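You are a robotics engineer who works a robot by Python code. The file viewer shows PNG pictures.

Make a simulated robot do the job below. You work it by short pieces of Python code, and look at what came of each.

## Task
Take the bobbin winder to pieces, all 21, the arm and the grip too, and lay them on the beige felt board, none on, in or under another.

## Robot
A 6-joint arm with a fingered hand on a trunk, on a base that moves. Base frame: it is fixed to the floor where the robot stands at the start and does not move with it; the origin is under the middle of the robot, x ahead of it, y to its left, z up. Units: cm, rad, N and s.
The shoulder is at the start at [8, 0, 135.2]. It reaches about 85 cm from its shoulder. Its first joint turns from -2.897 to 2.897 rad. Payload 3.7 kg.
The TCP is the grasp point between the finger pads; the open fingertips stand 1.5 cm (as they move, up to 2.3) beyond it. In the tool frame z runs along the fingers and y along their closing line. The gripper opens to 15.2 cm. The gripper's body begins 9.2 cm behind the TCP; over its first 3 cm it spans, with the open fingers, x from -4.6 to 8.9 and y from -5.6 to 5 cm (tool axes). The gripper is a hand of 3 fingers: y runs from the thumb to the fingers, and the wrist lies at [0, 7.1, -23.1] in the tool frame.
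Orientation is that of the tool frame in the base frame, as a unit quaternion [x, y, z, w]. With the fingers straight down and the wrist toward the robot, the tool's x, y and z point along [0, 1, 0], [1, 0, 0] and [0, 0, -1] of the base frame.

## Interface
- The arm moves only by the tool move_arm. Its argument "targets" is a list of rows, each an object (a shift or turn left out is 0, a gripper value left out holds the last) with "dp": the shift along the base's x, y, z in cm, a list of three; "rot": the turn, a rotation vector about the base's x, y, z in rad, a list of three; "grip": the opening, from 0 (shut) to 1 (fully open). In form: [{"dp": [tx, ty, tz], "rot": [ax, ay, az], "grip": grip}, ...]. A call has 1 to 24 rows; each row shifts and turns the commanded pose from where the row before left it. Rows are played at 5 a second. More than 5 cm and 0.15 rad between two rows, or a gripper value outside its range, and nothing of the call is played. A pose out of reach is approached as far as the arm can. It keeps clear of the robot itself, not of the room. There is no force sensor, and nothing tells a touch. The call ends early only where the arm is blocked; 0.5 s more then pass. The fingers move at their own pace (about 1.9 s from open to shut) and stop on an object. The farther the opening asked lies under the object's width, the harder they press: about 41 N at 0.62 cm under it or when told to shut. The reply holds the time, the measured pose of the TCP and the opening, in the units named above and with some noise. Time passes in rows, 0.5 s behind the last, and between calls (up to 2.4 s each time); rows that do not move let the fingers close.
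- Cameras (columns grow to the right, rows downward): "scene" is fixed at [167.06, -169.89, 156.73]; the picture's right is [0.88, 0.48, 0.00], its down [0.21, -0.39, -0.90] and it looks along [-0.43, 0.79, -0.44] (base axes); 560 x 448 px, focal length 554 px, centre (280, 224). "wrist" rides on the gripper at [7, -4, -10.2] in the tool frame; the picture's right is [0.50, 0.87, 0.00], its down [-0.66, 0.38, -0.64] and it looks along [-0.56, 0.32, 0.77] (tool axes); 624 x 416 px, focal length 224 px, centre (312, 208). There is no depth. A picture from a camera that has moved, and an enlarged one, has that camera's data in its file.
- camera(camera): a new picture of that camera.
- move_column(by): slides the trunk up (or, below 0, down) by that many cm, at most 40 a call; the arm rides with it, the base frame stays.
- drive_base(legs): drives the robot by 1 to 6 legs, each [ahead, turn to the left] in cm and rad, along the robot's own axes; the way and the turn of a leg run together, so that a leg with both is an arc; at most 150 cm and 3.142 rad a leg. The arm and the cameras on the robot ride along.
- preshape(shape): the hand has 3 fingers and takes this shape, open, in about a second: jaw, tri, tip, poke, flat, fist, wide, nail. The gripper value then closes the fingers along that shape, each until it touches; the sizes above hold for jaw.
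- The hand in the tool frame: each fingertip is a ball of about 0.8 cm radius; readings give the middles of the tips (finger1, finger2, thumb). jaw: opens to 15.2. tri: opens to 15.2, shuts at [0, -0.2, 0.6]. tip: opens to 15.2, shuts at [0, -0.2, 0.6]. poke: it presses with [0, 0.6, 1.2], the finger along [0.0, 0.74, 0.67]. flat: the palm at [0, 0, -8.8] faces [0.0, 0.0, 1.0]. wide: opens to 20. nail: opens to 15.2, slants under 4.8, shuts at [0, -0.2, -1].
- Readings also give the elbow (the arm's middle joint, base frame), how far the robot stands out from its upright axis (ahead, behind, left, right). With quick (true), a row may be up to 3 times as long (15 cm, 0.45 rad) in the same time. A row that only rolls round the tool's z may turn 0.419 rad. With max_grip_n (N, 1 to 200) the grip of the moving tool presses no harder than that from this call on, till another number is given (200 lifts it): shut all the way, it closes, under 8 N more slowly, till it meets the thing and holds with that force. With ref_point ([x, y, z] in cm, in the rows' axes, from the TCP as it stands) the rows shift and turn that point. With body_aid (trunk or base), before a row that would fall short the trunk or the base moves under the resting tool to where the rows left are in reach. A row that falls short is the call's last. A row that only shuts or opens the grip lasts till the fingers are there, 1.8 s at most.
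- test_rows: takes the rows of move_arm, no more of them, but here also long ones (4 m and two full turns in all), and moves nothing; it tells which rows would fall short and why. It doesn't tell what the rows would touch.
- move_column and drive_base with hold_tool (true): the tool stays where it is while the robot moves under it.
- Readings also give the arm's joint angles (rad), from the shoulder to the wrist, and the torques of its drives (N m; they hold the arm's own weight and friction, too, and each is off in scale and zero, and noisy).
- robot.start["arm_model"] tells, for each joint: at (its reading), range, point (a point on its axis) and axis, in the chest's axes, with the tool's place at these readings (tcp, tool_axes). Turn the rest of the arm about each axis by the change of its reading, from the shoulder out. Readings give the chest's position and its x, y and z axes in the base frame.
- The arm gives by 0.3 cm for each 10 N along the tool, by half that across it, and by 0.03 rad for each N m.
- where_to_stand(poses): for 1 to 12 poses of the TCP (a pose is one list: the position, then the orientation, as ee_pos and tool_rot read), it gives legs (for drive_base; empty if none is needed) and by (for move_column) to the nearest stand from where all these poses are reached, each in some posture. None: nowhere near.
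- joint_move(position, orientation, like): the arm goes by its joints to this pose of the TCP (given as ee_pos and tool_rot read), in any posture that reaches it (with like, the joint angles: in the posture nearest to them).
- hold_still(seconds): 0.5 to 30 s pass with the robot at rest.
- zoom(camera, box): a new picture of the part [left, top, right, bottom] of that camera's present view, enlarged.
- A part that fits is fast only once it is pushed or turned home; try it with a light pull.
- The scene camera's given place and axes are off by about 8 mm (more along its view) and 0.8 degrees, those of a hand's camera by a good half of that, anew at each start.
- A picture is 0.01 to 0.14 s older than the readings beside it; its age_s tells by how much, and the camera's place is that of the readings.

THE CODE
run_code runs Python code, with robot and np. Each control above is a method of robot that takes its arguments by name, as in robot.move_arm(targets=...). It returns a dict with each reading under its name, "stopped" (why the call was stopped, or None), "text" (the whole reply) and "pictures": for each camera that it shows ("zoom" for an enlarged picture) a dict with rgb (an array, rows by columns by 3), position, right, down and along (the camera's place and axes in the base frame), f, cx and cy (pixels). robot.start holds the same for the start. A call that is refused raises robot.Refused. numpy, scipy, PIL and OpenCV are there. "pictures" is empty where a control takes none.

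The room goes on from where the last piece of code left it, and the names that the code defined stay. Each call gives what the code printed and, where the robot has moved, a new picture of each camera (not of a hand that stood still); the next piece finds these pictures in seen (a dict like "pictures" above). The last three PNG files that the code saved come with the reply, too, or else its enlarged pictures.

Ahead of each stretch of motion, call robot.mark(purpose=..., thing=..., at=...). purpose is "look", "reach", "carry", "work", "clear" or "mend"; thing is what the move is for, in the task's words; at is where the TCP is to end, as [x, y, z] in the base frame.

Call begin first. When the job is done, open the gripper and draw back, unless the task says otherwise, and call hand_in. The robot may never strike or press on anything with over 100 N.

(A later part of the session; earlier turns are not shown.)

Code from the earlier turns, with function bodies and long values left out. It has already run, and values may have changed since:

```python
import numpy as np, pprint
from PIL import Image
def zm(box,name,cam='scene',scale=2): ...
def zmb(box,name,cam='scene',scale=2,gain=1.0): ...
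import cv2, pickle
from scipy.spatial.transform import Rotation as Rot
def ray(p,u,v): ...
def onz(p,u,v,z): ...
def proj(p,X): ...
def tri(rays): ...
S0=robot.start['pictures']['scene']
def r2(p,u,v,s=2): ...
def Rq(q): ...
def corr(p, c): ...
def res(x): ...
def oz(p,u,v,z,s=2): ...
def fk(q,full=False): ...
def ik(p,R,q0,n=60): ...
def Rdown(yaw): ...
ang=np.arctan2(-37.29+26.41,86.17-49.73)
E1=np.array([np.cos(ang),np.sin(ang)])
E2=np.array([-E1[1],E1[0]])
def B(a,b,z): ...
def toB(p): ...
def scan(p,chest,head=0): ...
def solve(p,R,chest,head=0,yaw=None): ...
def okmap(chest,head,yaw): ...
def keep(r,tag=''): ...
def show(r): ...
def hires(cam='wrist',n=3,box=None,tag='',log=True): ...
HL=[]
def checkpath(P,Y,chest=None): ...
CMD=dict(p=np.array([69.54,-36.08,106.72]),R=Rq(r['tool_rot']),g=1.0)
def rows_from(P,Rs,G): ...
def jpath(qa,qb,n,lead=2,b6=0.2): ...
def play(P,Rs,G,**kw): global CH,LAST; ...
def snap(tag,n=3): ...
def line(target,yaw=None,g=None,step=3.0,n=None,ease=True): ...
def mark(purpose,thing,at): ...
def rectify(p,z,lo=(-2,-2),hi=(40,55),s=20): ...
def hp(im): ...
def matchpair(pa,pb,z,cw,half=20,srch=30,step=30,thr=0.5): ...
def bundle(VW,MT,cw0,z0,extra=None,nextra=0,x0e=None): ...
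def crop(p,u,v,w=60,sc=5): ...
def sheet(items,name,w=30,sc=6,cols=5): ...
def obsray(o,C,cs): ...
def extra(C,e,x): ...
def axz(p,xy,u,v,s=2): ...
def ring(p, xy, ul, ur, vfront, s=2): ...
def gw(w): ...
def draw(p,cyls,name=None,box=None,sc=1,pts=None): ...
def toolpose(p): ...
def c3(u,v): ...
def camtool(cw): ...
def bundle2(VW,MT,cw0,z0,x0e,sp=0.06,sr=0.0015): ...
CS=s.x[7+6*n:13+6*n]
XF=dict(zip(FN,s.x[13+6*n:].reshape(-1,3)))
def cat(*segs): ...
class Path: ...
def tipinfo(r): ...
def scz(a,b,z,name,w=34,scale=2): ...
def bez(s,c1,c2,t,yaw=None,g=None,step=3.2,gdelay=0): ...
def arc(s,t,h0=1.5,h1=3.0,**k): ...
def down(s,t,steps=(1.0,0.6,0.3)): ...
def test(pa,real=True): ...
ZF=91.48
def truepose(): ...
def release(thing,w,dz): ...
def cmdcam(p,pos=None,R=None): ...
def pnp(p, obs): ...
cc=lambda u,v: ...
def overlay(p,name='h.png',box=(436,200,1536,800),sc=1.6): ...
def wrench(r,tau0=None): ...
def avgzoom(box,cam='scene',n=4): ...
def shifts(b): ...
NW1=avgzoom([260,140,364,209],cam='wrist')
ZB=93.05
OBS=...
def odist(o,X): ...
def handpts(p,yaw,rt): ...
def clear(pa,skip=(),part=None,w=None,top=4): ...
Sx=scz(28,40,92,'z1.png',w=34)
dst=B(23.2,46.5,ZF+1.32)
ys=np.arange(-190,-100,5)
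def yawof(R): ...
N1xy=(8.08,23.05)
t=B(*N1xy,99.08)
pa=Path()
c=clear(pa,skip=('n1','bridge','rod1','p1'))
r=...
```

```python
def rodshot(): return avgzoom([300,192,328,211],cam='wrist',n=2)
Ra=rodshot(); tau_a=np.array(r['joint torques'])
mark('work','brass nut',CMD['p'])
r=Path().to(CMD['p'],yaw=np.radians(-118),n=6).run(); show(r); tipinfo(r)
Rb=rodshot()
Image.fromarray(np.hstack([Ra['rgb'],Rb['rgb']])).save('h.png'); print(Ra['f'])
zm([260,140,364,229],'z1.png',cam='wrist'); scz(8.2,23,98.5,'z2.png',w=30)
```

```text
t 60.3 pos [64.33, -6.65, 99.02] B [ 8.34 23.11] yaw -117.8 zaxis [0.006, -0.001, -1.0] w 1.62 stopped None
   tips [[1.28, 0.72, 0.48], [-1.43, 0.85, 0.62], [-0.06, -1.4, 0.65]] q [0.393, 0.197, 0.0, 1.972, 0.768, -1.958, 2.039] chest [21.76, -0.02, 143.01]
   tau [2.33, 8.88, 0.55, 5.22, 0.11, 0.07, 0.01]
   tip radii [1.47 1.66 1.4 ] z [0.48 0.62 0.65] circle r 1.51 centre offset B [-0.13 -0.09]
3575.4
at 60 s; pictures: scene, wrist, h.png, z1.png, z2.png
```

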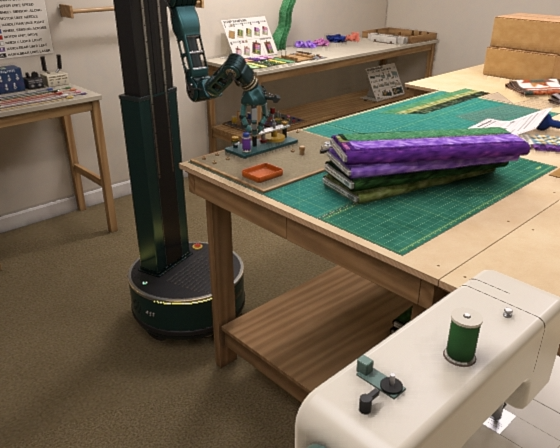

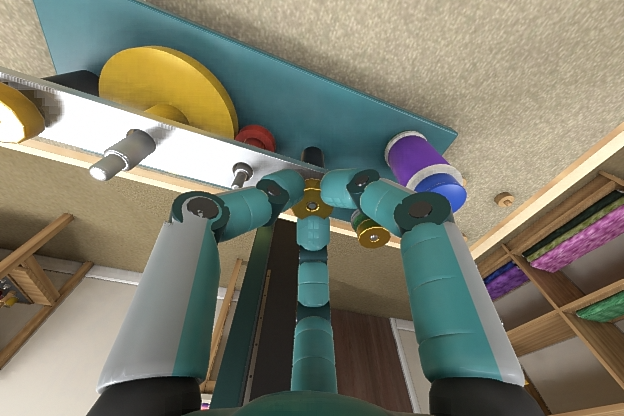

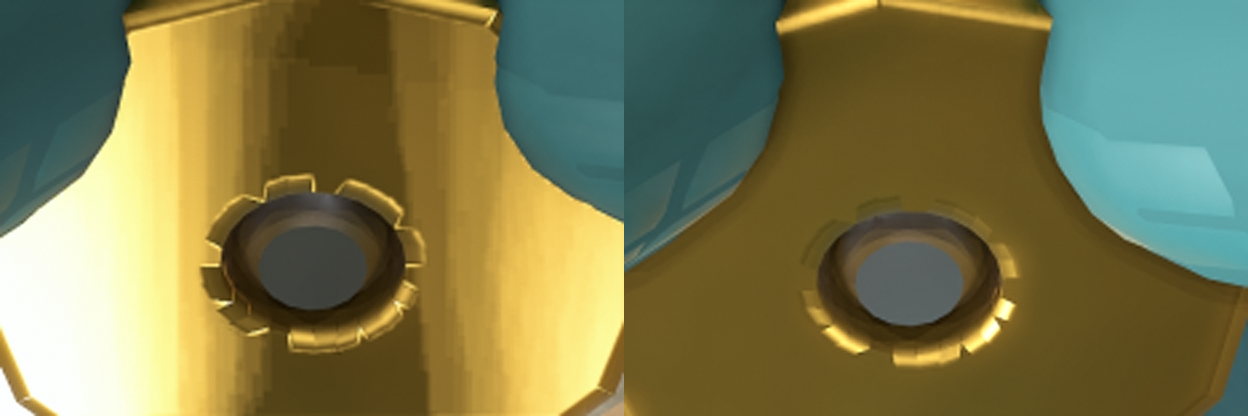

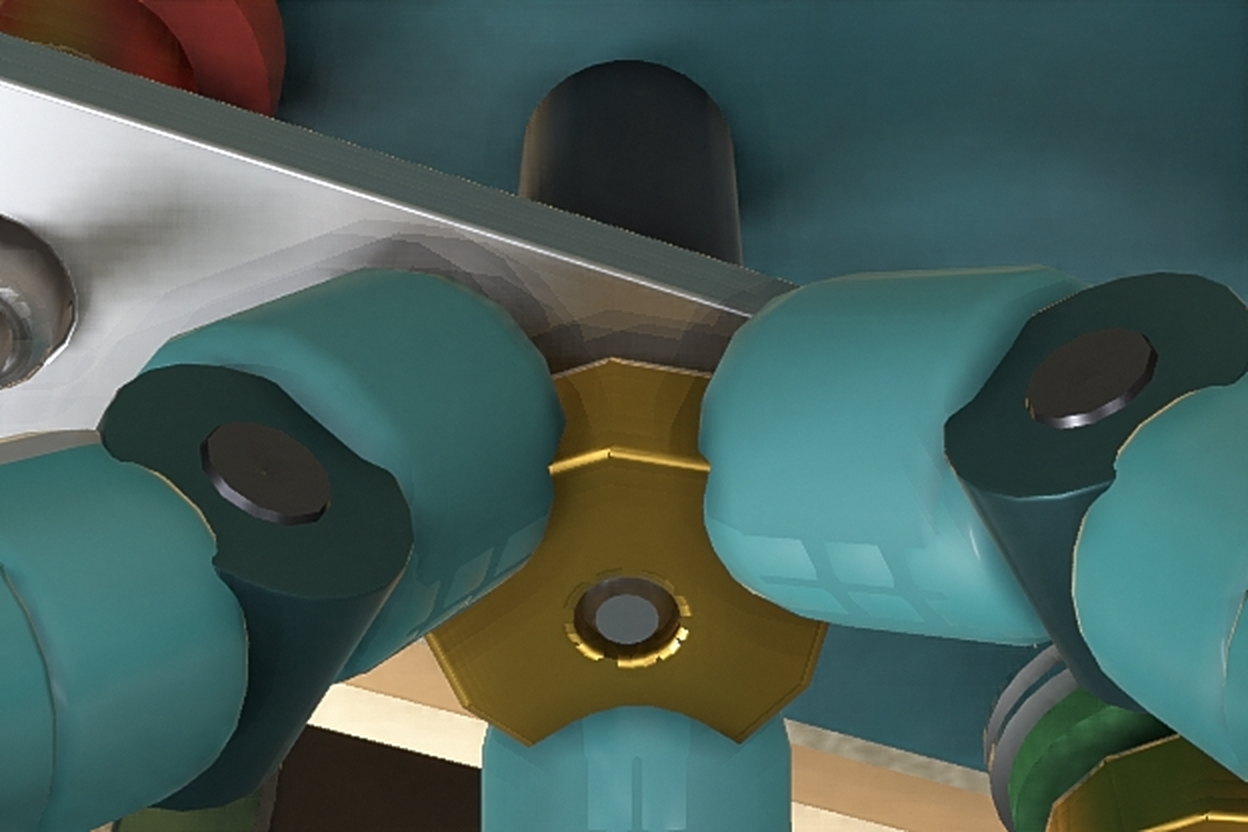

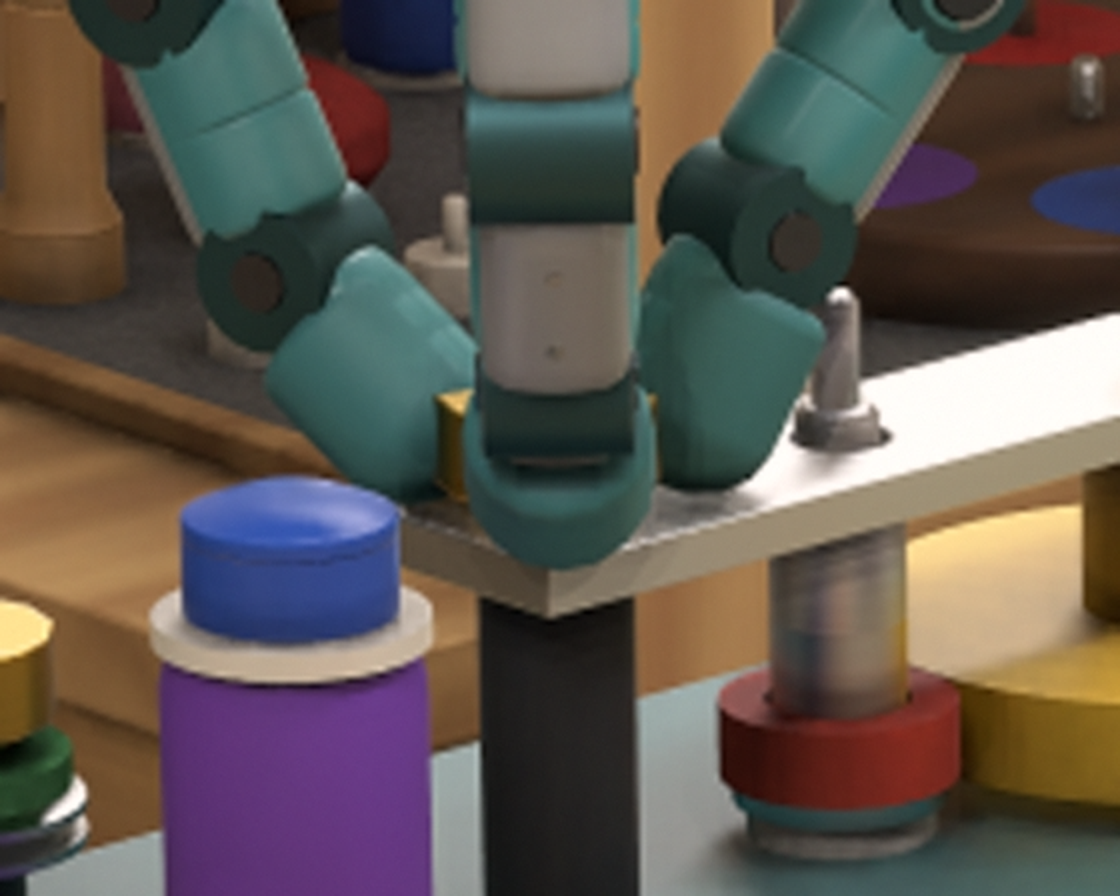

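```python
def toplan(p,z,half=0.6,s=500):
    c=cmdcam(p); g=np.arange(-half,half,1/s)
    fw=c['along'][:2]/np.linalg.norm(c['along'][:2]); rt=c['right'][:2]/np.linalg.norm(c['right'][:2])
    o=B(8.1,22.97,z); Yg,Xg=np.meshgrid(g,g,indexing='ij')
    X=np.stack([o[0]+Xg*rt[0]+Yg*fw[0],o[1]+Xg*rt[1]+Yg*fw[1],np.full_like(Xg,z)],-1)
    uv=proj(c,X.reshape(-1,3)).reshape(len(g),len(g),2)-0.5
    return cv2.remap(p['rgb'],uv[...,0].astype(np.float32),uv[...,1].astype(np.float32),cv2.INTER_CUBIC,borderMode=cv2.BORDER_REPLICATE)
Ra.update(cmd=CMD['p'].copy(),cmdR=Rdown(np.radians(-179))); Rb.update(cmd=CMD['p'].copy(),cmdR=CMD['R'].copy())
v5=[q for q in HL if q['tag']=='v5'][0]
ims=[toplan(q,99.1) for q in (v5,NW1,Ra,Rb)]
Image.fromarray(np.vstack([np.hstack(ims[:2]),np.hstack(ims[2:])])).save('h.png')
```

```text
at 60 s; pictures: h.png
```

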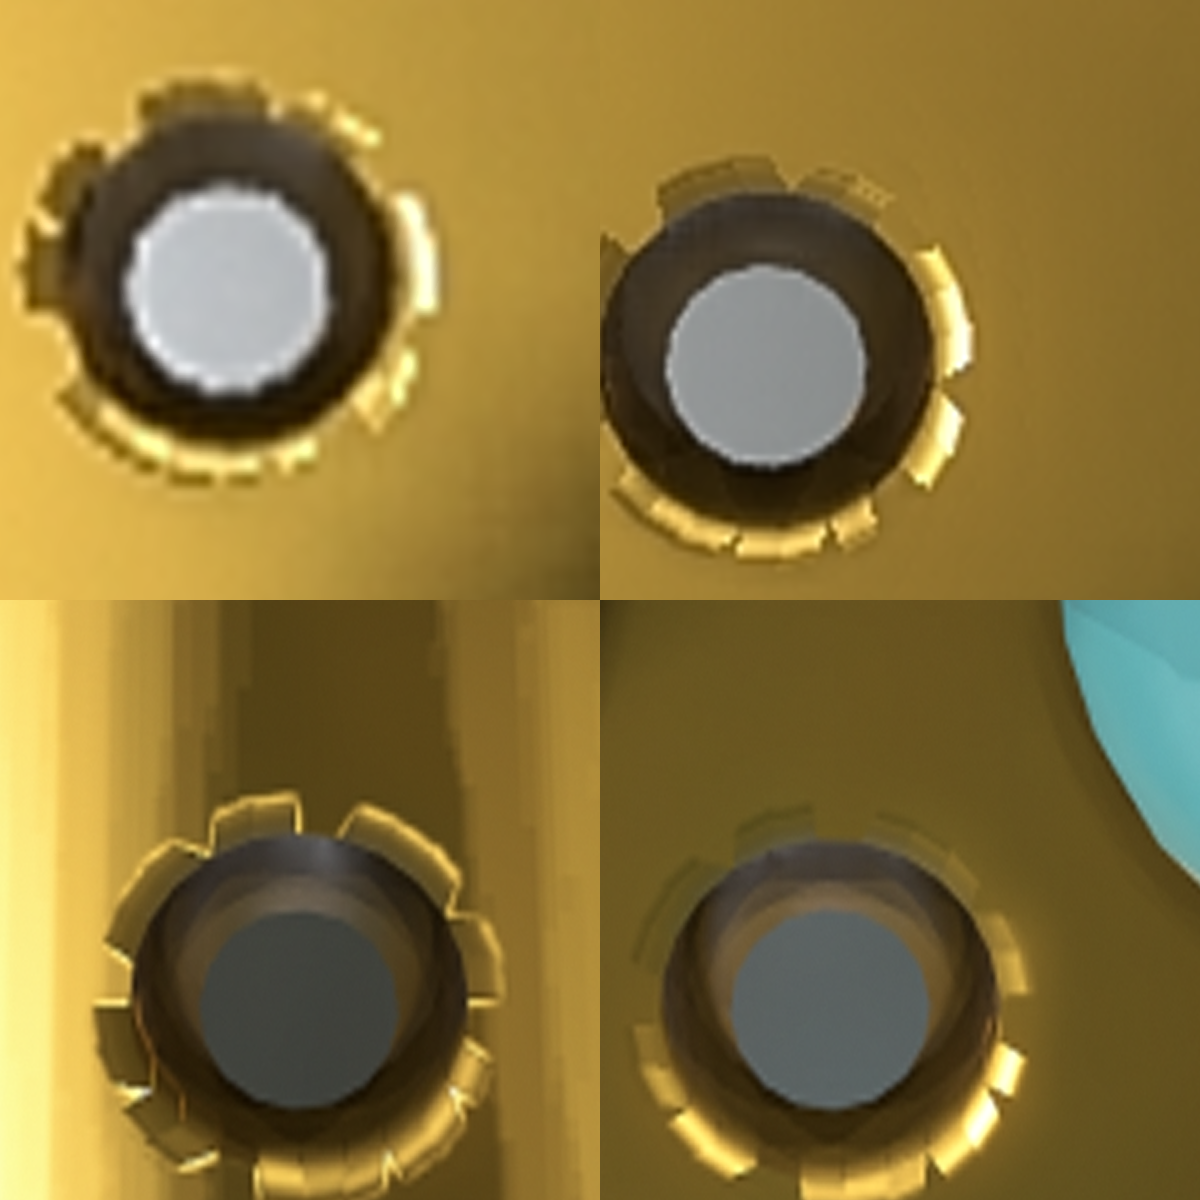

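```python
def yawrange(p,chest,head=0,step=10,mm=0.03,q4min=0.12):
    az=np.arctan2(p[1]-(chest[1]+8*np.sin(head)),p[0]-(chest[0]+8*np.cos(head)))
    out=[]
    for d in range(-170,171,step):
        y=az+np.radians(d); q,ok,m=solve(p,Rdown(y),chest,head,y)
        out.append((m if (ok and q[3]>q4min) else None,q[3],q[5]))
    return out
def fmt(o): return ''.join('.' if m is None else ('#' if m>0.1 else '+' if m>0.02 else '-' if m>-0.05 else ' ') for m,_,_ in o)
pn=B(8.1,23,99.1)
for cz in(143,147.8):
    for d in(35,40,43,45,46,47,48,49,50,52,54):
        ch=np.array([pn[0]-8-d,pn[1],cz]); print(cz,d,'|'+fmt(yawrange(pn,ch))+'|')
```

```text
143 35 |+#####+-                   -+#####+|
143 40 |+######+-                 -+######+|
143 43 |+######+-                 -+######+|
143 45 |+#######+                 +#######+|
143 46 |+#######+-               -+#######+|
143 47 |+#######+-               -+#######+|
143 48 |+#######+-               -+#######+|
143 49 |+########+-             -+########+|
143 50 |+########+-      -      -+########+|
143 52 |+#########+++.........+++#########+|
143 54 |+##########.............##########+|
147.8 35 |+#######-                 -#######+|
147.8 40 |+#######+-               -+#######+|
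147.8 43 |+########+               +########+|
147.8 45 |+########+-             -+########+|
147.8 46 |+########+-             -+########+|
147.8 47 |+#########+-           -+#########+|
147.8 48 |+#########++-- --+-- --++#########+|
147.8 49 |+##########+++.......+++##########+|
147.8 50 |+############.........############+|
147.8 52 |+##########.............##########+|
147.8 54 |+########.................########+|
at 60 s; pictures: none, as the robot has not moved
```

```python
tau_a=np.array(r['joint torques'])
mark('work','brass nut',CMD['p']+[0,0,0.4])
r=Path().up(0.4,n=2).run(); show(r); tipinfo(r); print(wrench(r,tau_a))
Rc=rodshot(); Image.fromarray(np.hstack([Rb['rgb'],Rc['rgb']])).save('h.png')
for pp,yy,qq in[(B(28.5,40.3,92.9),-143,0.571),(B(23.2,46.5,92.8),-137,0.867),(B(23.6,31.9,93.85),-136.6,1.182)]:
    print(solve(pp,Rdown(np.radians(yy)),np.array([21.65,0.02,143.1]),0,np.radians(yy))[0],qq)
```

```text
t 61.0 pos [64.18, -6.59, 99.18] B [ 8.18 23.13] yaw -117.7 zaxis [0.001, 0.004, -1.0] w 1.57 stopped None
   tips [[1.28, 0.72, 0.48], [-1.43, 0.85, 0.62], [-0.06, -1.4, 0.65]] q [0.393, 0.201, 0.0, 1.972, 0.771, -1.965, 2.044] chest [21.81, -0.03, 143.01]
   tau [2.14, 10.55, 0.39, 6.39, 0.44, 0.09, 0.03]
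   tip radii [1.47 1.66 1.4 ] z [0.48 0.62 0.65] circle r 1.51 centre offset B [-0.13 -0.09]
[-0.29  0.45  5.24]
[ 0.    0.84  0.    0.59  0.52 -0.91  2.28] 0.571
[-0.13  0.7   0.    0.87  0.45 -1.02  2.39] 0.867
[ 0.16  0.55  0.    1.19  0.56 -1.31  2.2 ] 1.182
at 61 s; pictures: scene, wrist, h.png
```

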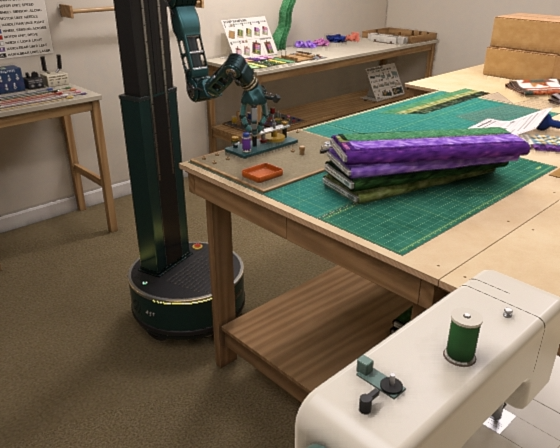

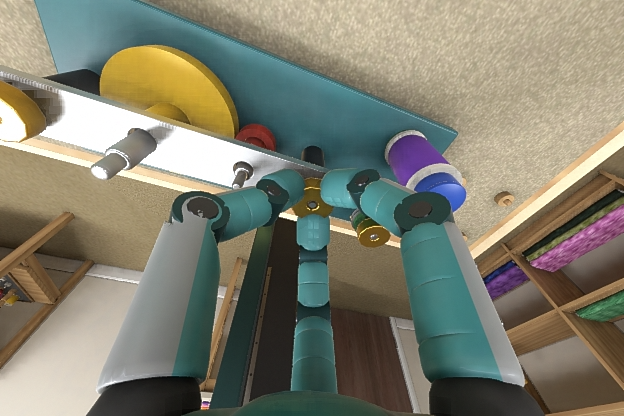

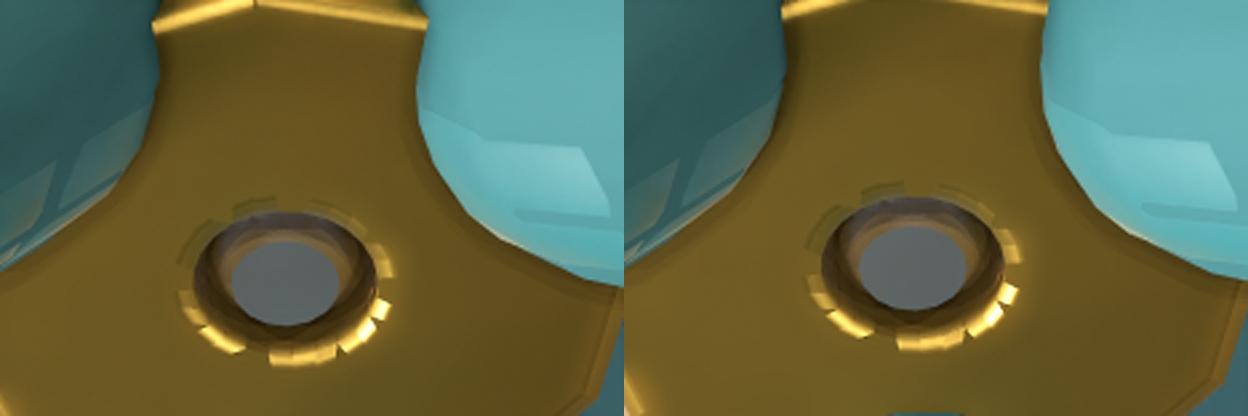

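```python
def Rlean(y,az,lo,ls=0):
    out=np.array([np.cos(az),np.sin(az),0]); side=np.array([-out[1],out[0],0])
    return Rot.from_rotvec(-side*lo+out*ls).as_matrix()@Rdown(y)
def solve2(p,R,chest,y,head=0):
    pl=p-chest
    q=np.array([-np.arctan2(pl[1],pl[0]-8),0.6,0,1.2,0,-1.5,-y])
    return ik(pl,R,q,150)
print(Rlean(0,0,0.1)[:,2])
for d in(48.5,49.5,50.5,51.5):
    ch=np.array([pn[0]-8-d,pn[1],147.8]); s=''
    for yd in(0,15,30,45,60,75,90,105):
        best=None
        for lo in np.arange(0,14,0.5):
            q,ok,m=solve2(pn,Rlean(np.radians(-yd),0,np.radians(lo)),ch,np.radians(-yd))
            if ok and q[3]>0.5 and m>0.04: best=(lo,q[3],m);break
        s+=' | %d: '%yd+('none' if best is None else '%.1f q4 %.2f m %.2f'%best)
    print(d,s)
```

```text
[ 0.1  0.  -1. ]
48.5  | 0: none | 15: none | 30: none | 45: none | 60: 0.0 q4 0.80 m 0.04 | 75: 0.0 q4 0.95 m 0.13 | 90: 0.0 q4 1.09 m 0.24 | 105: 0.0 q4 1.22 m 0.36
49.5  | 0: none | 15: none | 30: none | 45: 1.0 q4 0.53 m 0.06 | 60: 0.0 q4 0.68 m 0.09 | 75: 0.0 q4 0.86 m 0.16 | 90: 0.0 q4 1.02 m 0.27 | 105: 0.0 q4 1.15 m 0.39
50.5  | 0: none | 15: none | 30: none | 45: 3.0 q4 0.51 m 0.10 | 60: 0.0 q4 0.51 m 0.17 | 75: 0.0 q4 0.76 m 0.21 | 90: 0.0 q4 0.94 m 0.30 | 105: 0.0 q4 1.08 m 0.41
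51.5  | 0: none | 15: none | 30: 7.5 q4 0.51 m 0.08 | 45: 5.5 q4 0.53 m 0.12 | 60: 2.5 q4 0.53 m 0.20 | 75: 0.0 q4 0.63 m 0.26 | 90: 0.0 q4 0.84 m 0.33 | 105: 0.0 q4 1.01 m 0.44
at 61 s; pictures: none, as the robot has not moved
```

```python
mark('work','brass nut',CMD['p'])
r=Path().grip(gw(3.5)).run(); show(r); a0=truepose()
r=robot.move_column(by=4.7,hold_tool=True); LAST=r; CH=np.array(r['chest position']); show(r); truepose(); print(r['trunk travel left (down, up)'])
for nm,pp in[('n1',B(8.1,23,99.2)),('n2',B(8.3,38.1,99.2)),('tn',B(4.94,16.6,97.2))]:
    ys=np.arange(-205,-60,5); ms=checkpath([pp]*len(ys),np.radians(ys)); print(nm,[(int(y),float(m)) for y,m in zip(ys,ms) if m is not None and -0.04<m<0.1])
p=snap('v6'); overlay(p)
```

```text
t 62.2 pos [64.1, -6.64, 99.55] B [ 8.11 23.05] yaw -117.8 zaxis [0.005, 0.003, -1.0] w 3.59 stopped None
   tips [[2.15, 1.26, 0.56], [-2.22, 1.32, 0.59], [0.01, -2.56, 0.69]] q [0.394, 0.204, 0.0, 1.979, 0.771, -1.972, 2.053] chest [21.65, -0.02, 143.02]
   tau [0.42, 8.19, 0.52, 5.11, 0.49, 0.31, 0.04]
   cam-derived TCP B [ 8.14 22.78] z 99.45  cmd B [ 8.08 23.05] z 99.48 tilt [ 0.08 -0.13  0.18]
t 63.7 pos [64.25, -6.66, 99.4] B [ 8.26 23.08] yaw -117.8 zaxis [0.005, 0.003, -1.0] w 3.59 stopped None
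   tips [[2.21, 1.35, 0.55], [-2.22, 1.32, 0.59], [0.01, -2.56, 0.69]] q [0.394, 0.15, 0.0, 1.854, 0.73, -1.841, 1.925] chest [21.68, -0.03, 147.91]
   tau [0.81, 7.16, 0.47, 5.49, 0.54, 0.19, 0.05]
   cam-derived TCP B [ 8.15 22.83] z 99.47  cmd B [ 8.08 23.05] z 99.48 tilt [ 0.12 -0.17  0.12]
[-83.9, 0.1]
n1 [(-185, -0.02), (-180, 0.08), (-110, 0.09), (-105, 0.04), (-100, -0.0)]
n2 [(-160, 0.03), (-80, 0.08), (-75, 0.03), (-70, -0.02)]
tn [(-195, 0.01), (-115, 0.05), (-110, 0.0)]
at 64 s; pictures: scene, wrist, h.png
```

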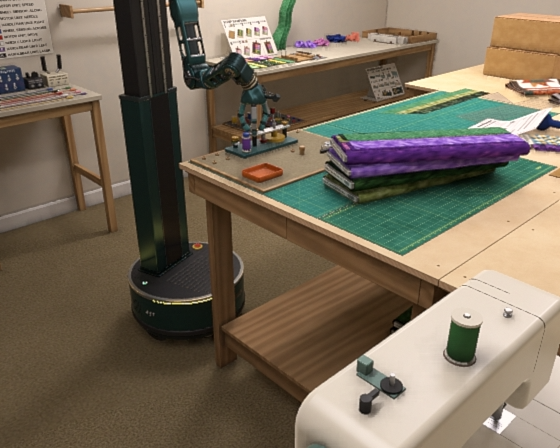

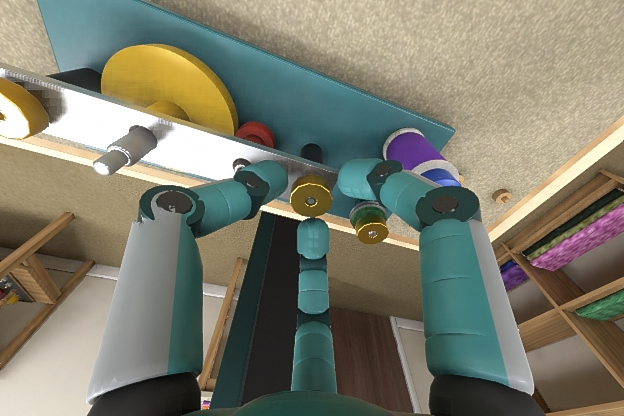

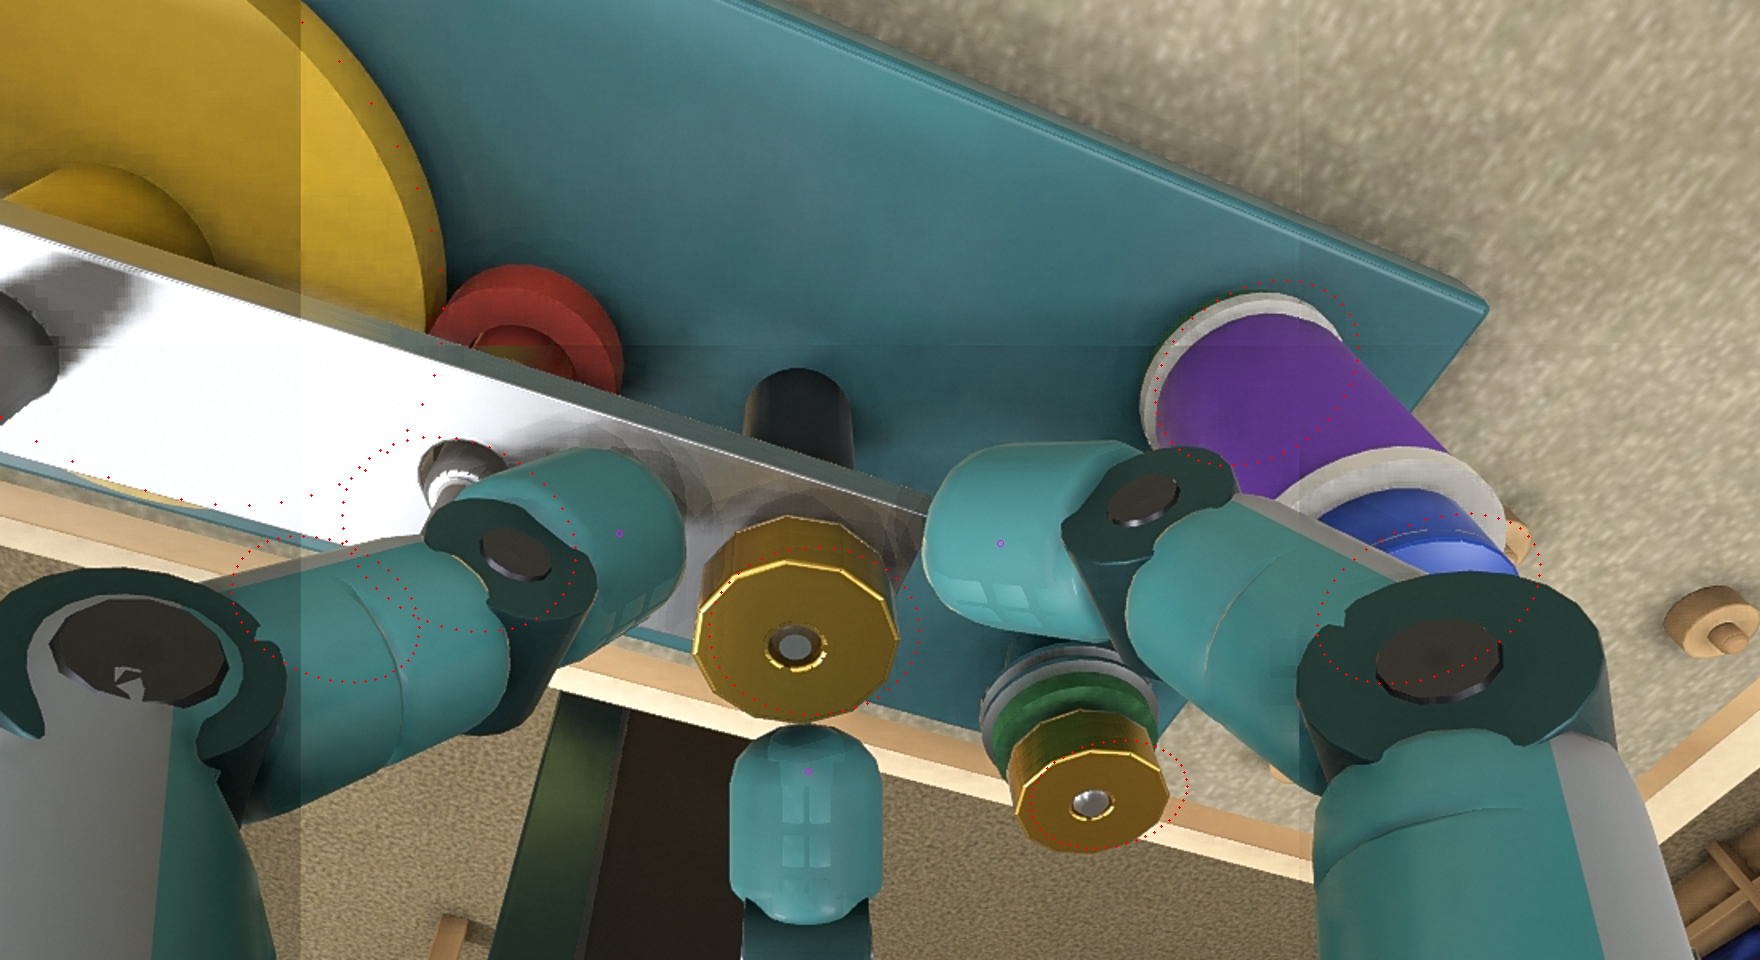

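```python
def nutpos(xy,yd,y0,y1,corr1):
    f=(yd-y0)/(y1-y0); return np.array(xy)+f*np.array(corr1)
def stroke(xy,z,y0,y1,corr1=(0,0),back=True,lift=0.3,wopen=3.3,n=5):
    pa=Path()
    if back:
        if CMD['g']<0.05: pa.grip(gw(wopen))
        pa.to(B(*xy,z),yaw=np.radians(y0),n=n)
    pa.grip(0)
    pa.to(B(*(np.array(xy)+corr1),z+0.08),yaw=np.radians(y1),n=n)
    if lift: pa.up(lift,n=1)
    return pa
TURNED={'n1':91}
pa=stroke(N1xy,99.12,-180,-106,(-0.2,0.03))
test(pa)
mark('work','brass nut',pa.p)
try:
    r=pa.run(max_grip_n=8); TURNED['n1']+=74; show(r); tipinfo(r)
    Rd=rodshot(); Image.fromarray(np.hstack([Rc['rgb'],Rd['rgb']])).save('h.png'); scz(8.2,23,98.5,'z2.png',w=30)
except robot.Refused as e: print('refused',e)
```

```text
margins [0.29, 0.41, 0.51, 0.32, 0.08, 0.08, 0.36, 0.48, 0.35, 0.2, 0.05, 0.05]
every row is in reach
t 67.7 pos [64.11, -6.6, 99.35] B [ 8.11 23.1 ] yaw -105.5 zaxis [0.001, 0.006, -1.0] w 2.1 stopped None
   tips [[1.63, 0.91, 0.58], [-1.61, 0.89, 0.62], [-0.05, -1.75, 0.63]] q [0.396, 0.188, 0.0, 1.801, 0.77, -1.963, 1.761] chest [21.89, -0.02, 147.92]
   tau [1.56, 8.71, 0.27, 5.88, 0.59, -0.52, 0.34]
   tip radii [1.87 1.84 1.75] z [0.58 0.62 0.63] circle r 1.82 centre offset B [ 0.02 -0.07]
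at 68 s; pictures: scene, wrist, h.png, z2.png
```

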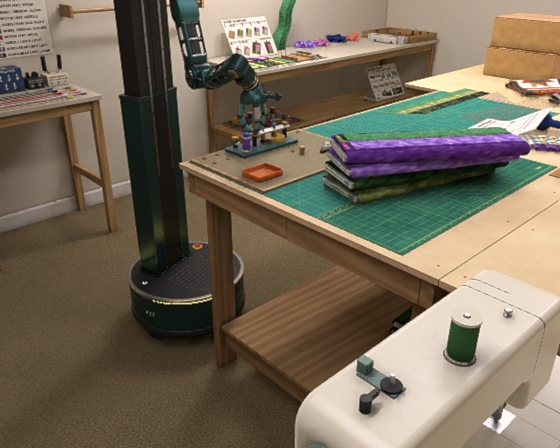

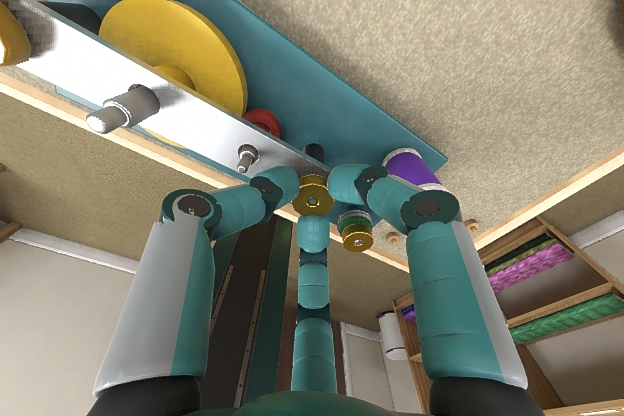

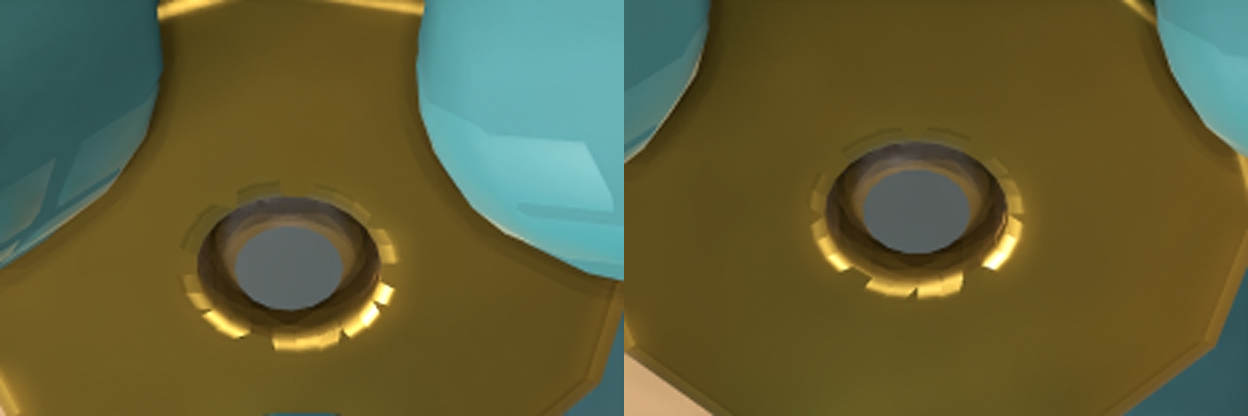

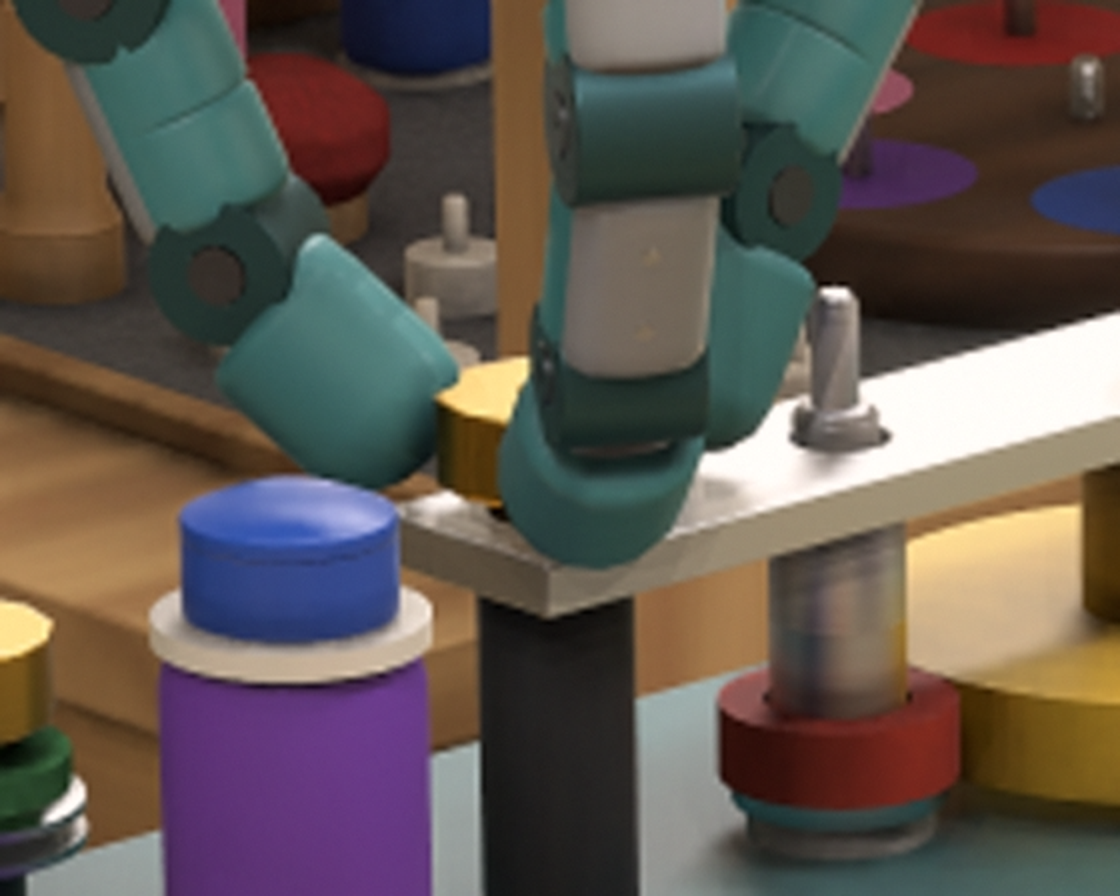

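```python
def toplanW(p,z=99.1,xy=(8.1,22.97),half=0.62,s=400):
    c=cmdcam(p); g=np.arange(-half,half,1/s); Yg,Xg=np.meshgrid(g,g,indexing='ij'); o=B(*xy,z)
    X=np.stack([o[0]+Xg*E1[0]-Yg*E2[0],o[1]+Xg*E1[1]-Yg*E2[1],np.full_like(Xg,z)],-1)   # right=e1, up=e2: as seen from above
    uv=proj(c,X.reshape(-1,3)).reshape(len(g),len(g),2)-0.5
    im=cv2.remap(p['rgb'],uv[...,0].astype(np.float32),uv[...,1].astype(np.float32),cv2.INTER_CUBIC,borderMode=cv2.BORDER_REPLICATE)
    lab=cv2.cvtColor(im,cv2.COLOR_RGB2LAB); lab[...,0]=cv2.createCLAHE(4,(3,3)).apply(lab[...,0]); return cv2.cvtColor(lab,cv2.COLOR_LAB2RGB)
Rd.update(cmd=CMD['p'].copy(),cmdR=CMD['R'].copy())
Rb['cmd']=B(*N1xy,99.08); Ra['cmd']=B(*N1xy,99.08)
v6=[q for q in HL if q['tag']=='v6'][0]
ims=[toplanW(q) for q in (v5,NW1,Ra,Rb,v6,Rd)]
Image.fromarray(np.vstack([np.hstack(ims[:3]),np.hstack(ims[3:])])).save('h.png')
zm([260,140,364,229],'z1.png',cam='wrist')
```

```text
at 68 s; pictures: h.png, z1.png
```

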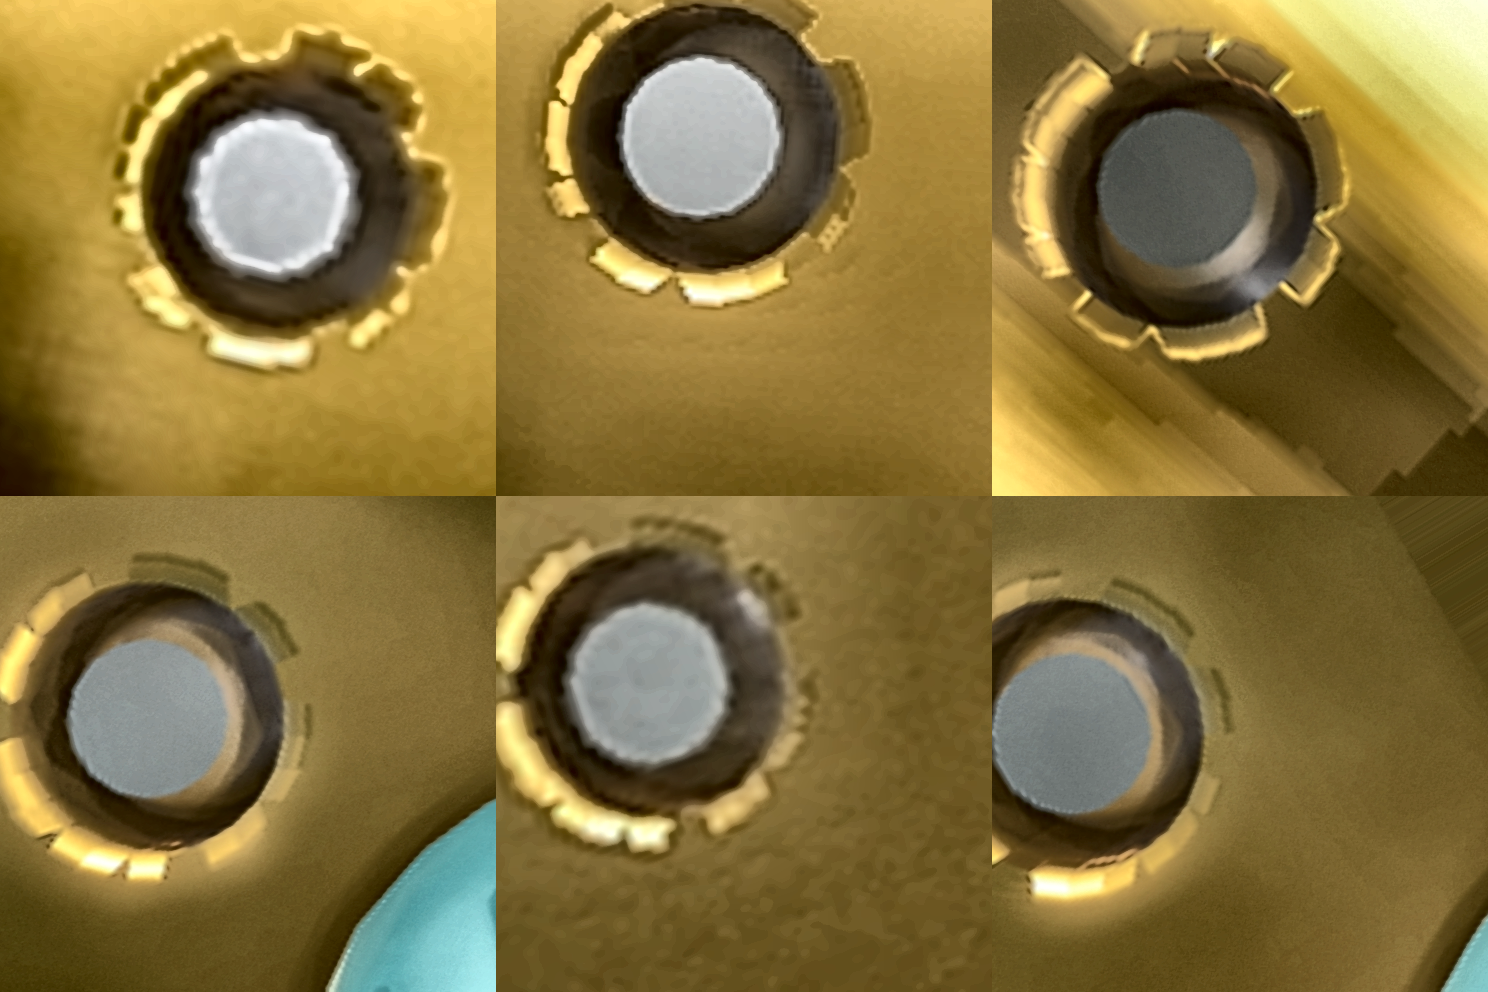

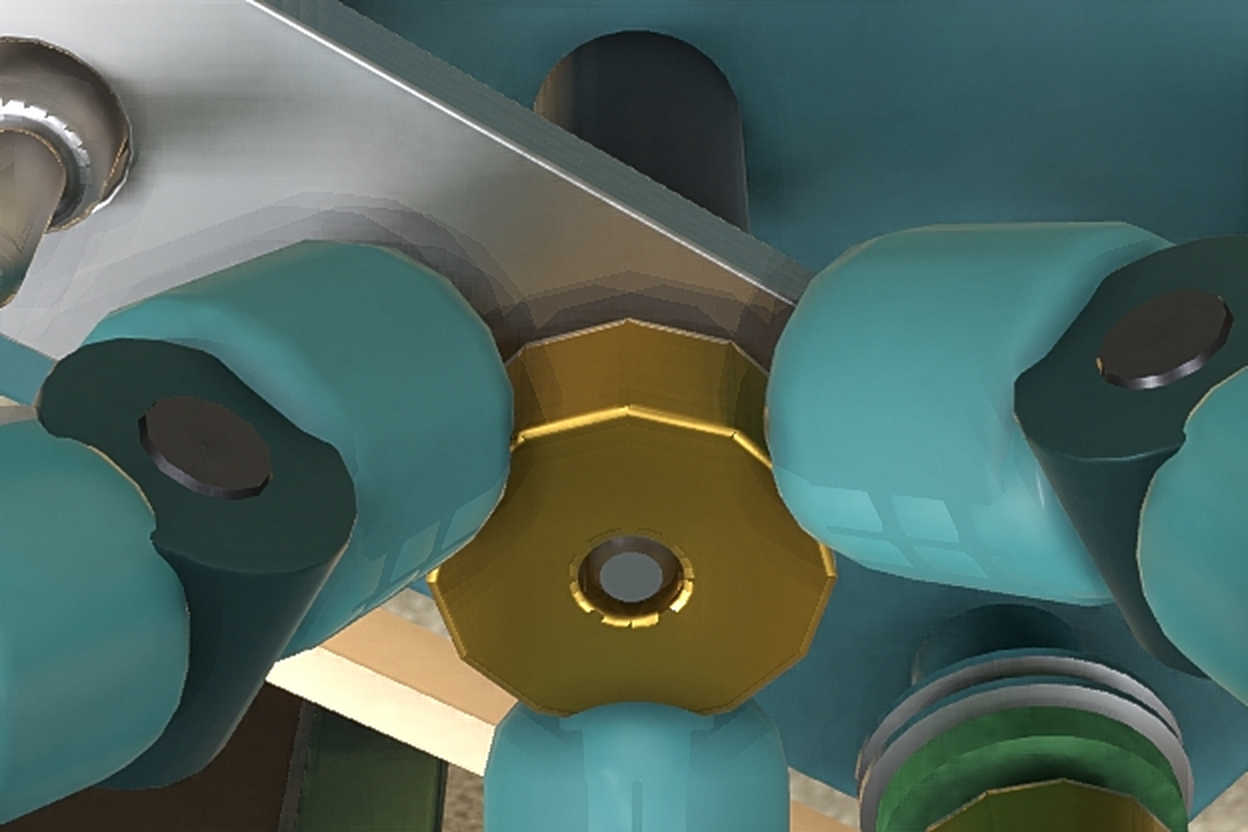

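```python
TURNED['n1']=153
def nutpic(name='h.png'):
    a=avgzoom([273,165,351,235],cam='wrist',n=1)['rgb']
    Image.fromarray(a).save(name)
pa=stroke(N1xy,99.15,-180,-106,(-0.15,0.03))
mark('work','brass nut',pa.p)
r=pa.run(max_grip_n=8); TURNED['n1']+=72; show(r); tipinfo(r); nutpic(); print(TURNED)
```

```text
t 72.4 pos [64.16, -6.58, 99.36] B [ 8.15 23.13] yaw -105.6 zaxis [-0.001, 0.004, -1.0] w 2.1 stopped None
   tips [[1.43, 0.88, 0.41], [-1.67, 1.02, 0.63], [-0.05, -1.75, 0.63]] q [0.393, 0.194, 0.0, 1.794, 0.766, -1.962, 1.766] chest [21.74, 0.06, 147.8]
   tau [1.99, 10.26, 0.45, 5.92, 0.3, -0.06, 0.13]
   tip radii [1.68 1.96 1.75] z [0.41 0.63 0.63] circle r 1.80 centre offset B [-0.16 -0.05]
{'n1': 225}
at 72 s; pictures: scene, wrist, h.png
```

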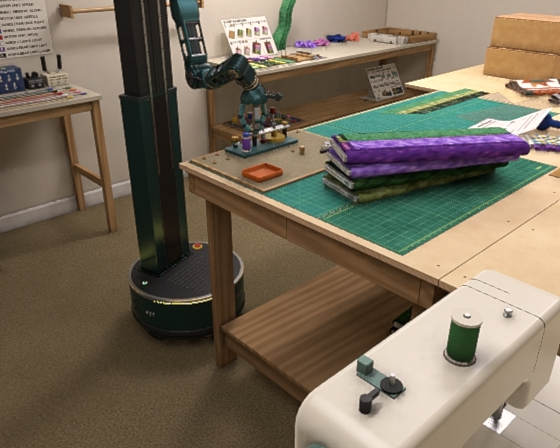

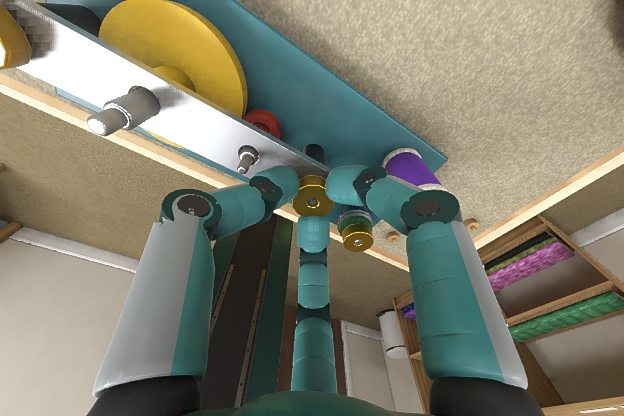

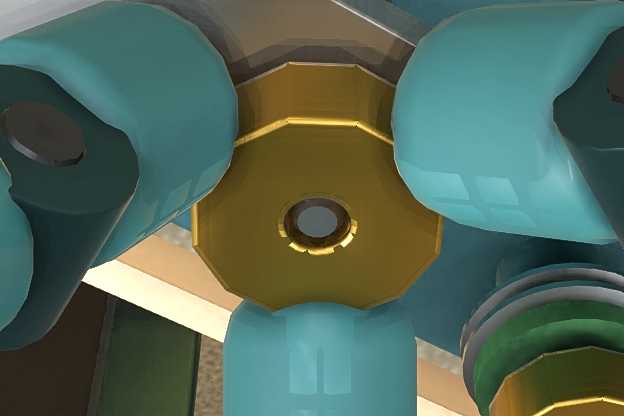

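```python
def do_stroke(key,xy,z,y0,y1,c):
    global r
    pa=stroke(xy,z+TURNED[key]/3600,y0,y1,c)
    mark('work','brass nut',pa.p)
    r=pa.run(max_grip_n=8); TURNED[key]+=y1-y0-2; show(r); tipinfo(r); nutpic(); print(TURNED)
do_stroke('n1',N1xy,99.1,-180,-106,(-0.15,0.03))
```

```text
t 77.3 pos [64.15, -6.59, 99.28] B [ 8.15 23.12] yaw -105.9 zaxis [0.003, 0.004, -1.0] w 2.16 stopped None
   tips [[1.6, 0.87, 0.55], [-1.67, 1.02, 0.63], [-0.05, -1.75, 0.63]] q [0.394, 0.188, 0.0, 1.803, 0.768, -1.96, 1.768] chest [21.75, 0.01, 147.8]
   tau [0.72, 10.0, 0.66, 6.12, 0.69, -0.1, 0.25]
   tip radii [1.82 1.96 1.75] z [0.55 0.63 0.63] circle r 1.84 centre offset B [-0.07 -0.1 ]
{'n1': 297}
at 77 s; pictures: scene, wrist, h.png
```

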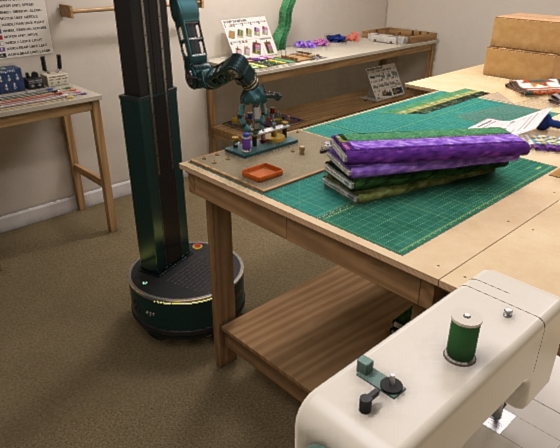

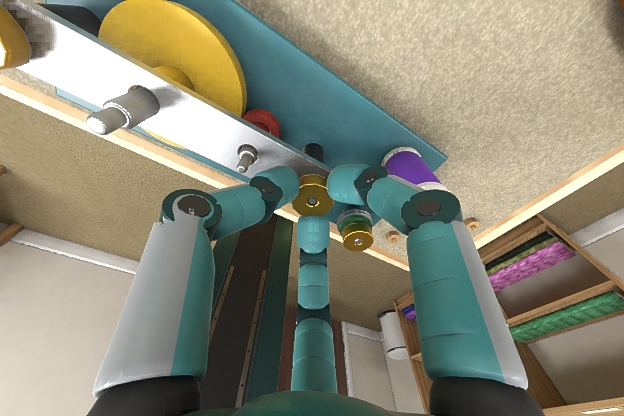

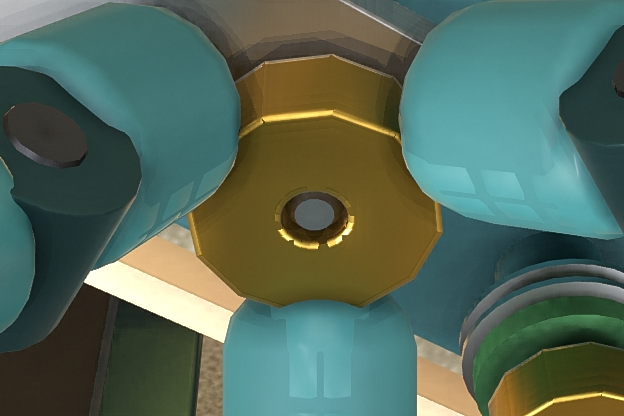

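```python
do_stroke('n1',N1xy,99.1,-180,-106,(-0.15,0.03))
```

```text
t 82.0 pos [64.22, -6.42, 99.52] B [ 8.17 23.3 ] yaw -105.4 zaxis [0.0, 0.002, -1.0] w 1.86 stopped None
   tips [[1.41, 0.92, 0.69], [-1.67, 1.02, 0.63], [-0.07, -1.66, 0.62]] q [0.391, 0.19, 0.0, 1.805, 0.768, -1.963, 1.768] chest [21.81, -0.06, 147.81]
   tau [1.55, 9.81, 0.45, 6.8, 0.43, -0.47, 0.31]
   tip radii [1.68 1.96 1.66] z [0.69 0.63 0.62] circle r 1.77 centre offset B [-0.16 -0.11]
{'n1': 369}
at 82 s; pictures: scene, wrist, h.png
```

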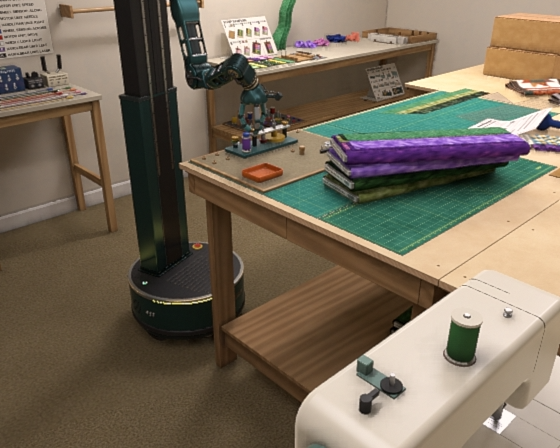

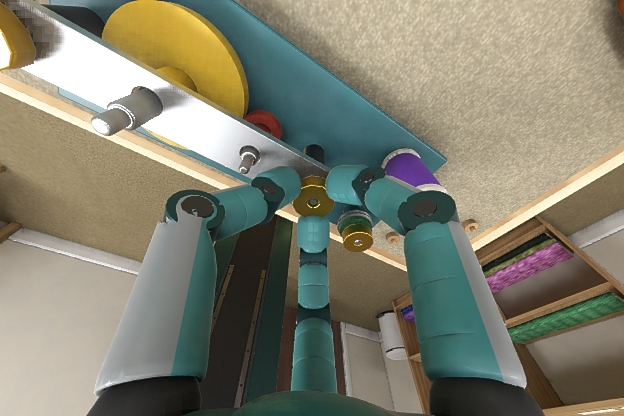

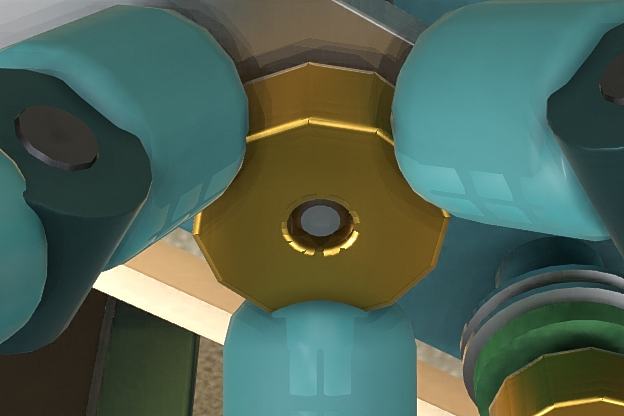

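```python
do_stroke('n1',N1xy,99.1,-180,-106,(-0.15,0.03))
```

```text
t 86.7 pos [64.03, -6.71, 99.52] B [ 8.07 22.97] yaw -105.5 zaxis [-0.001, 0.008, -1.0] w 2.18 stopped None
   tips [[1.41, 0.92, 0.69], [-1.67, 1.02, 0.63], [0.0, -1.82, 0.59]] q [0.398, 0.19, 0.0, 1.799, 0.771, -1.967, 1.763] chest [21.76, -0.03, 147.87]
   tau [1.34, 9.21, 0.51, 5.93, 0.5, -0.35, 0.3]
   tip radii [1.68 1.96 1.82] z [0.69 0.63 0.59] circle r 1.82 centre offset B [-0.16  0.  ]
{'n1': 441}
at 87 s; pictures: scene, wrist, h.png
```

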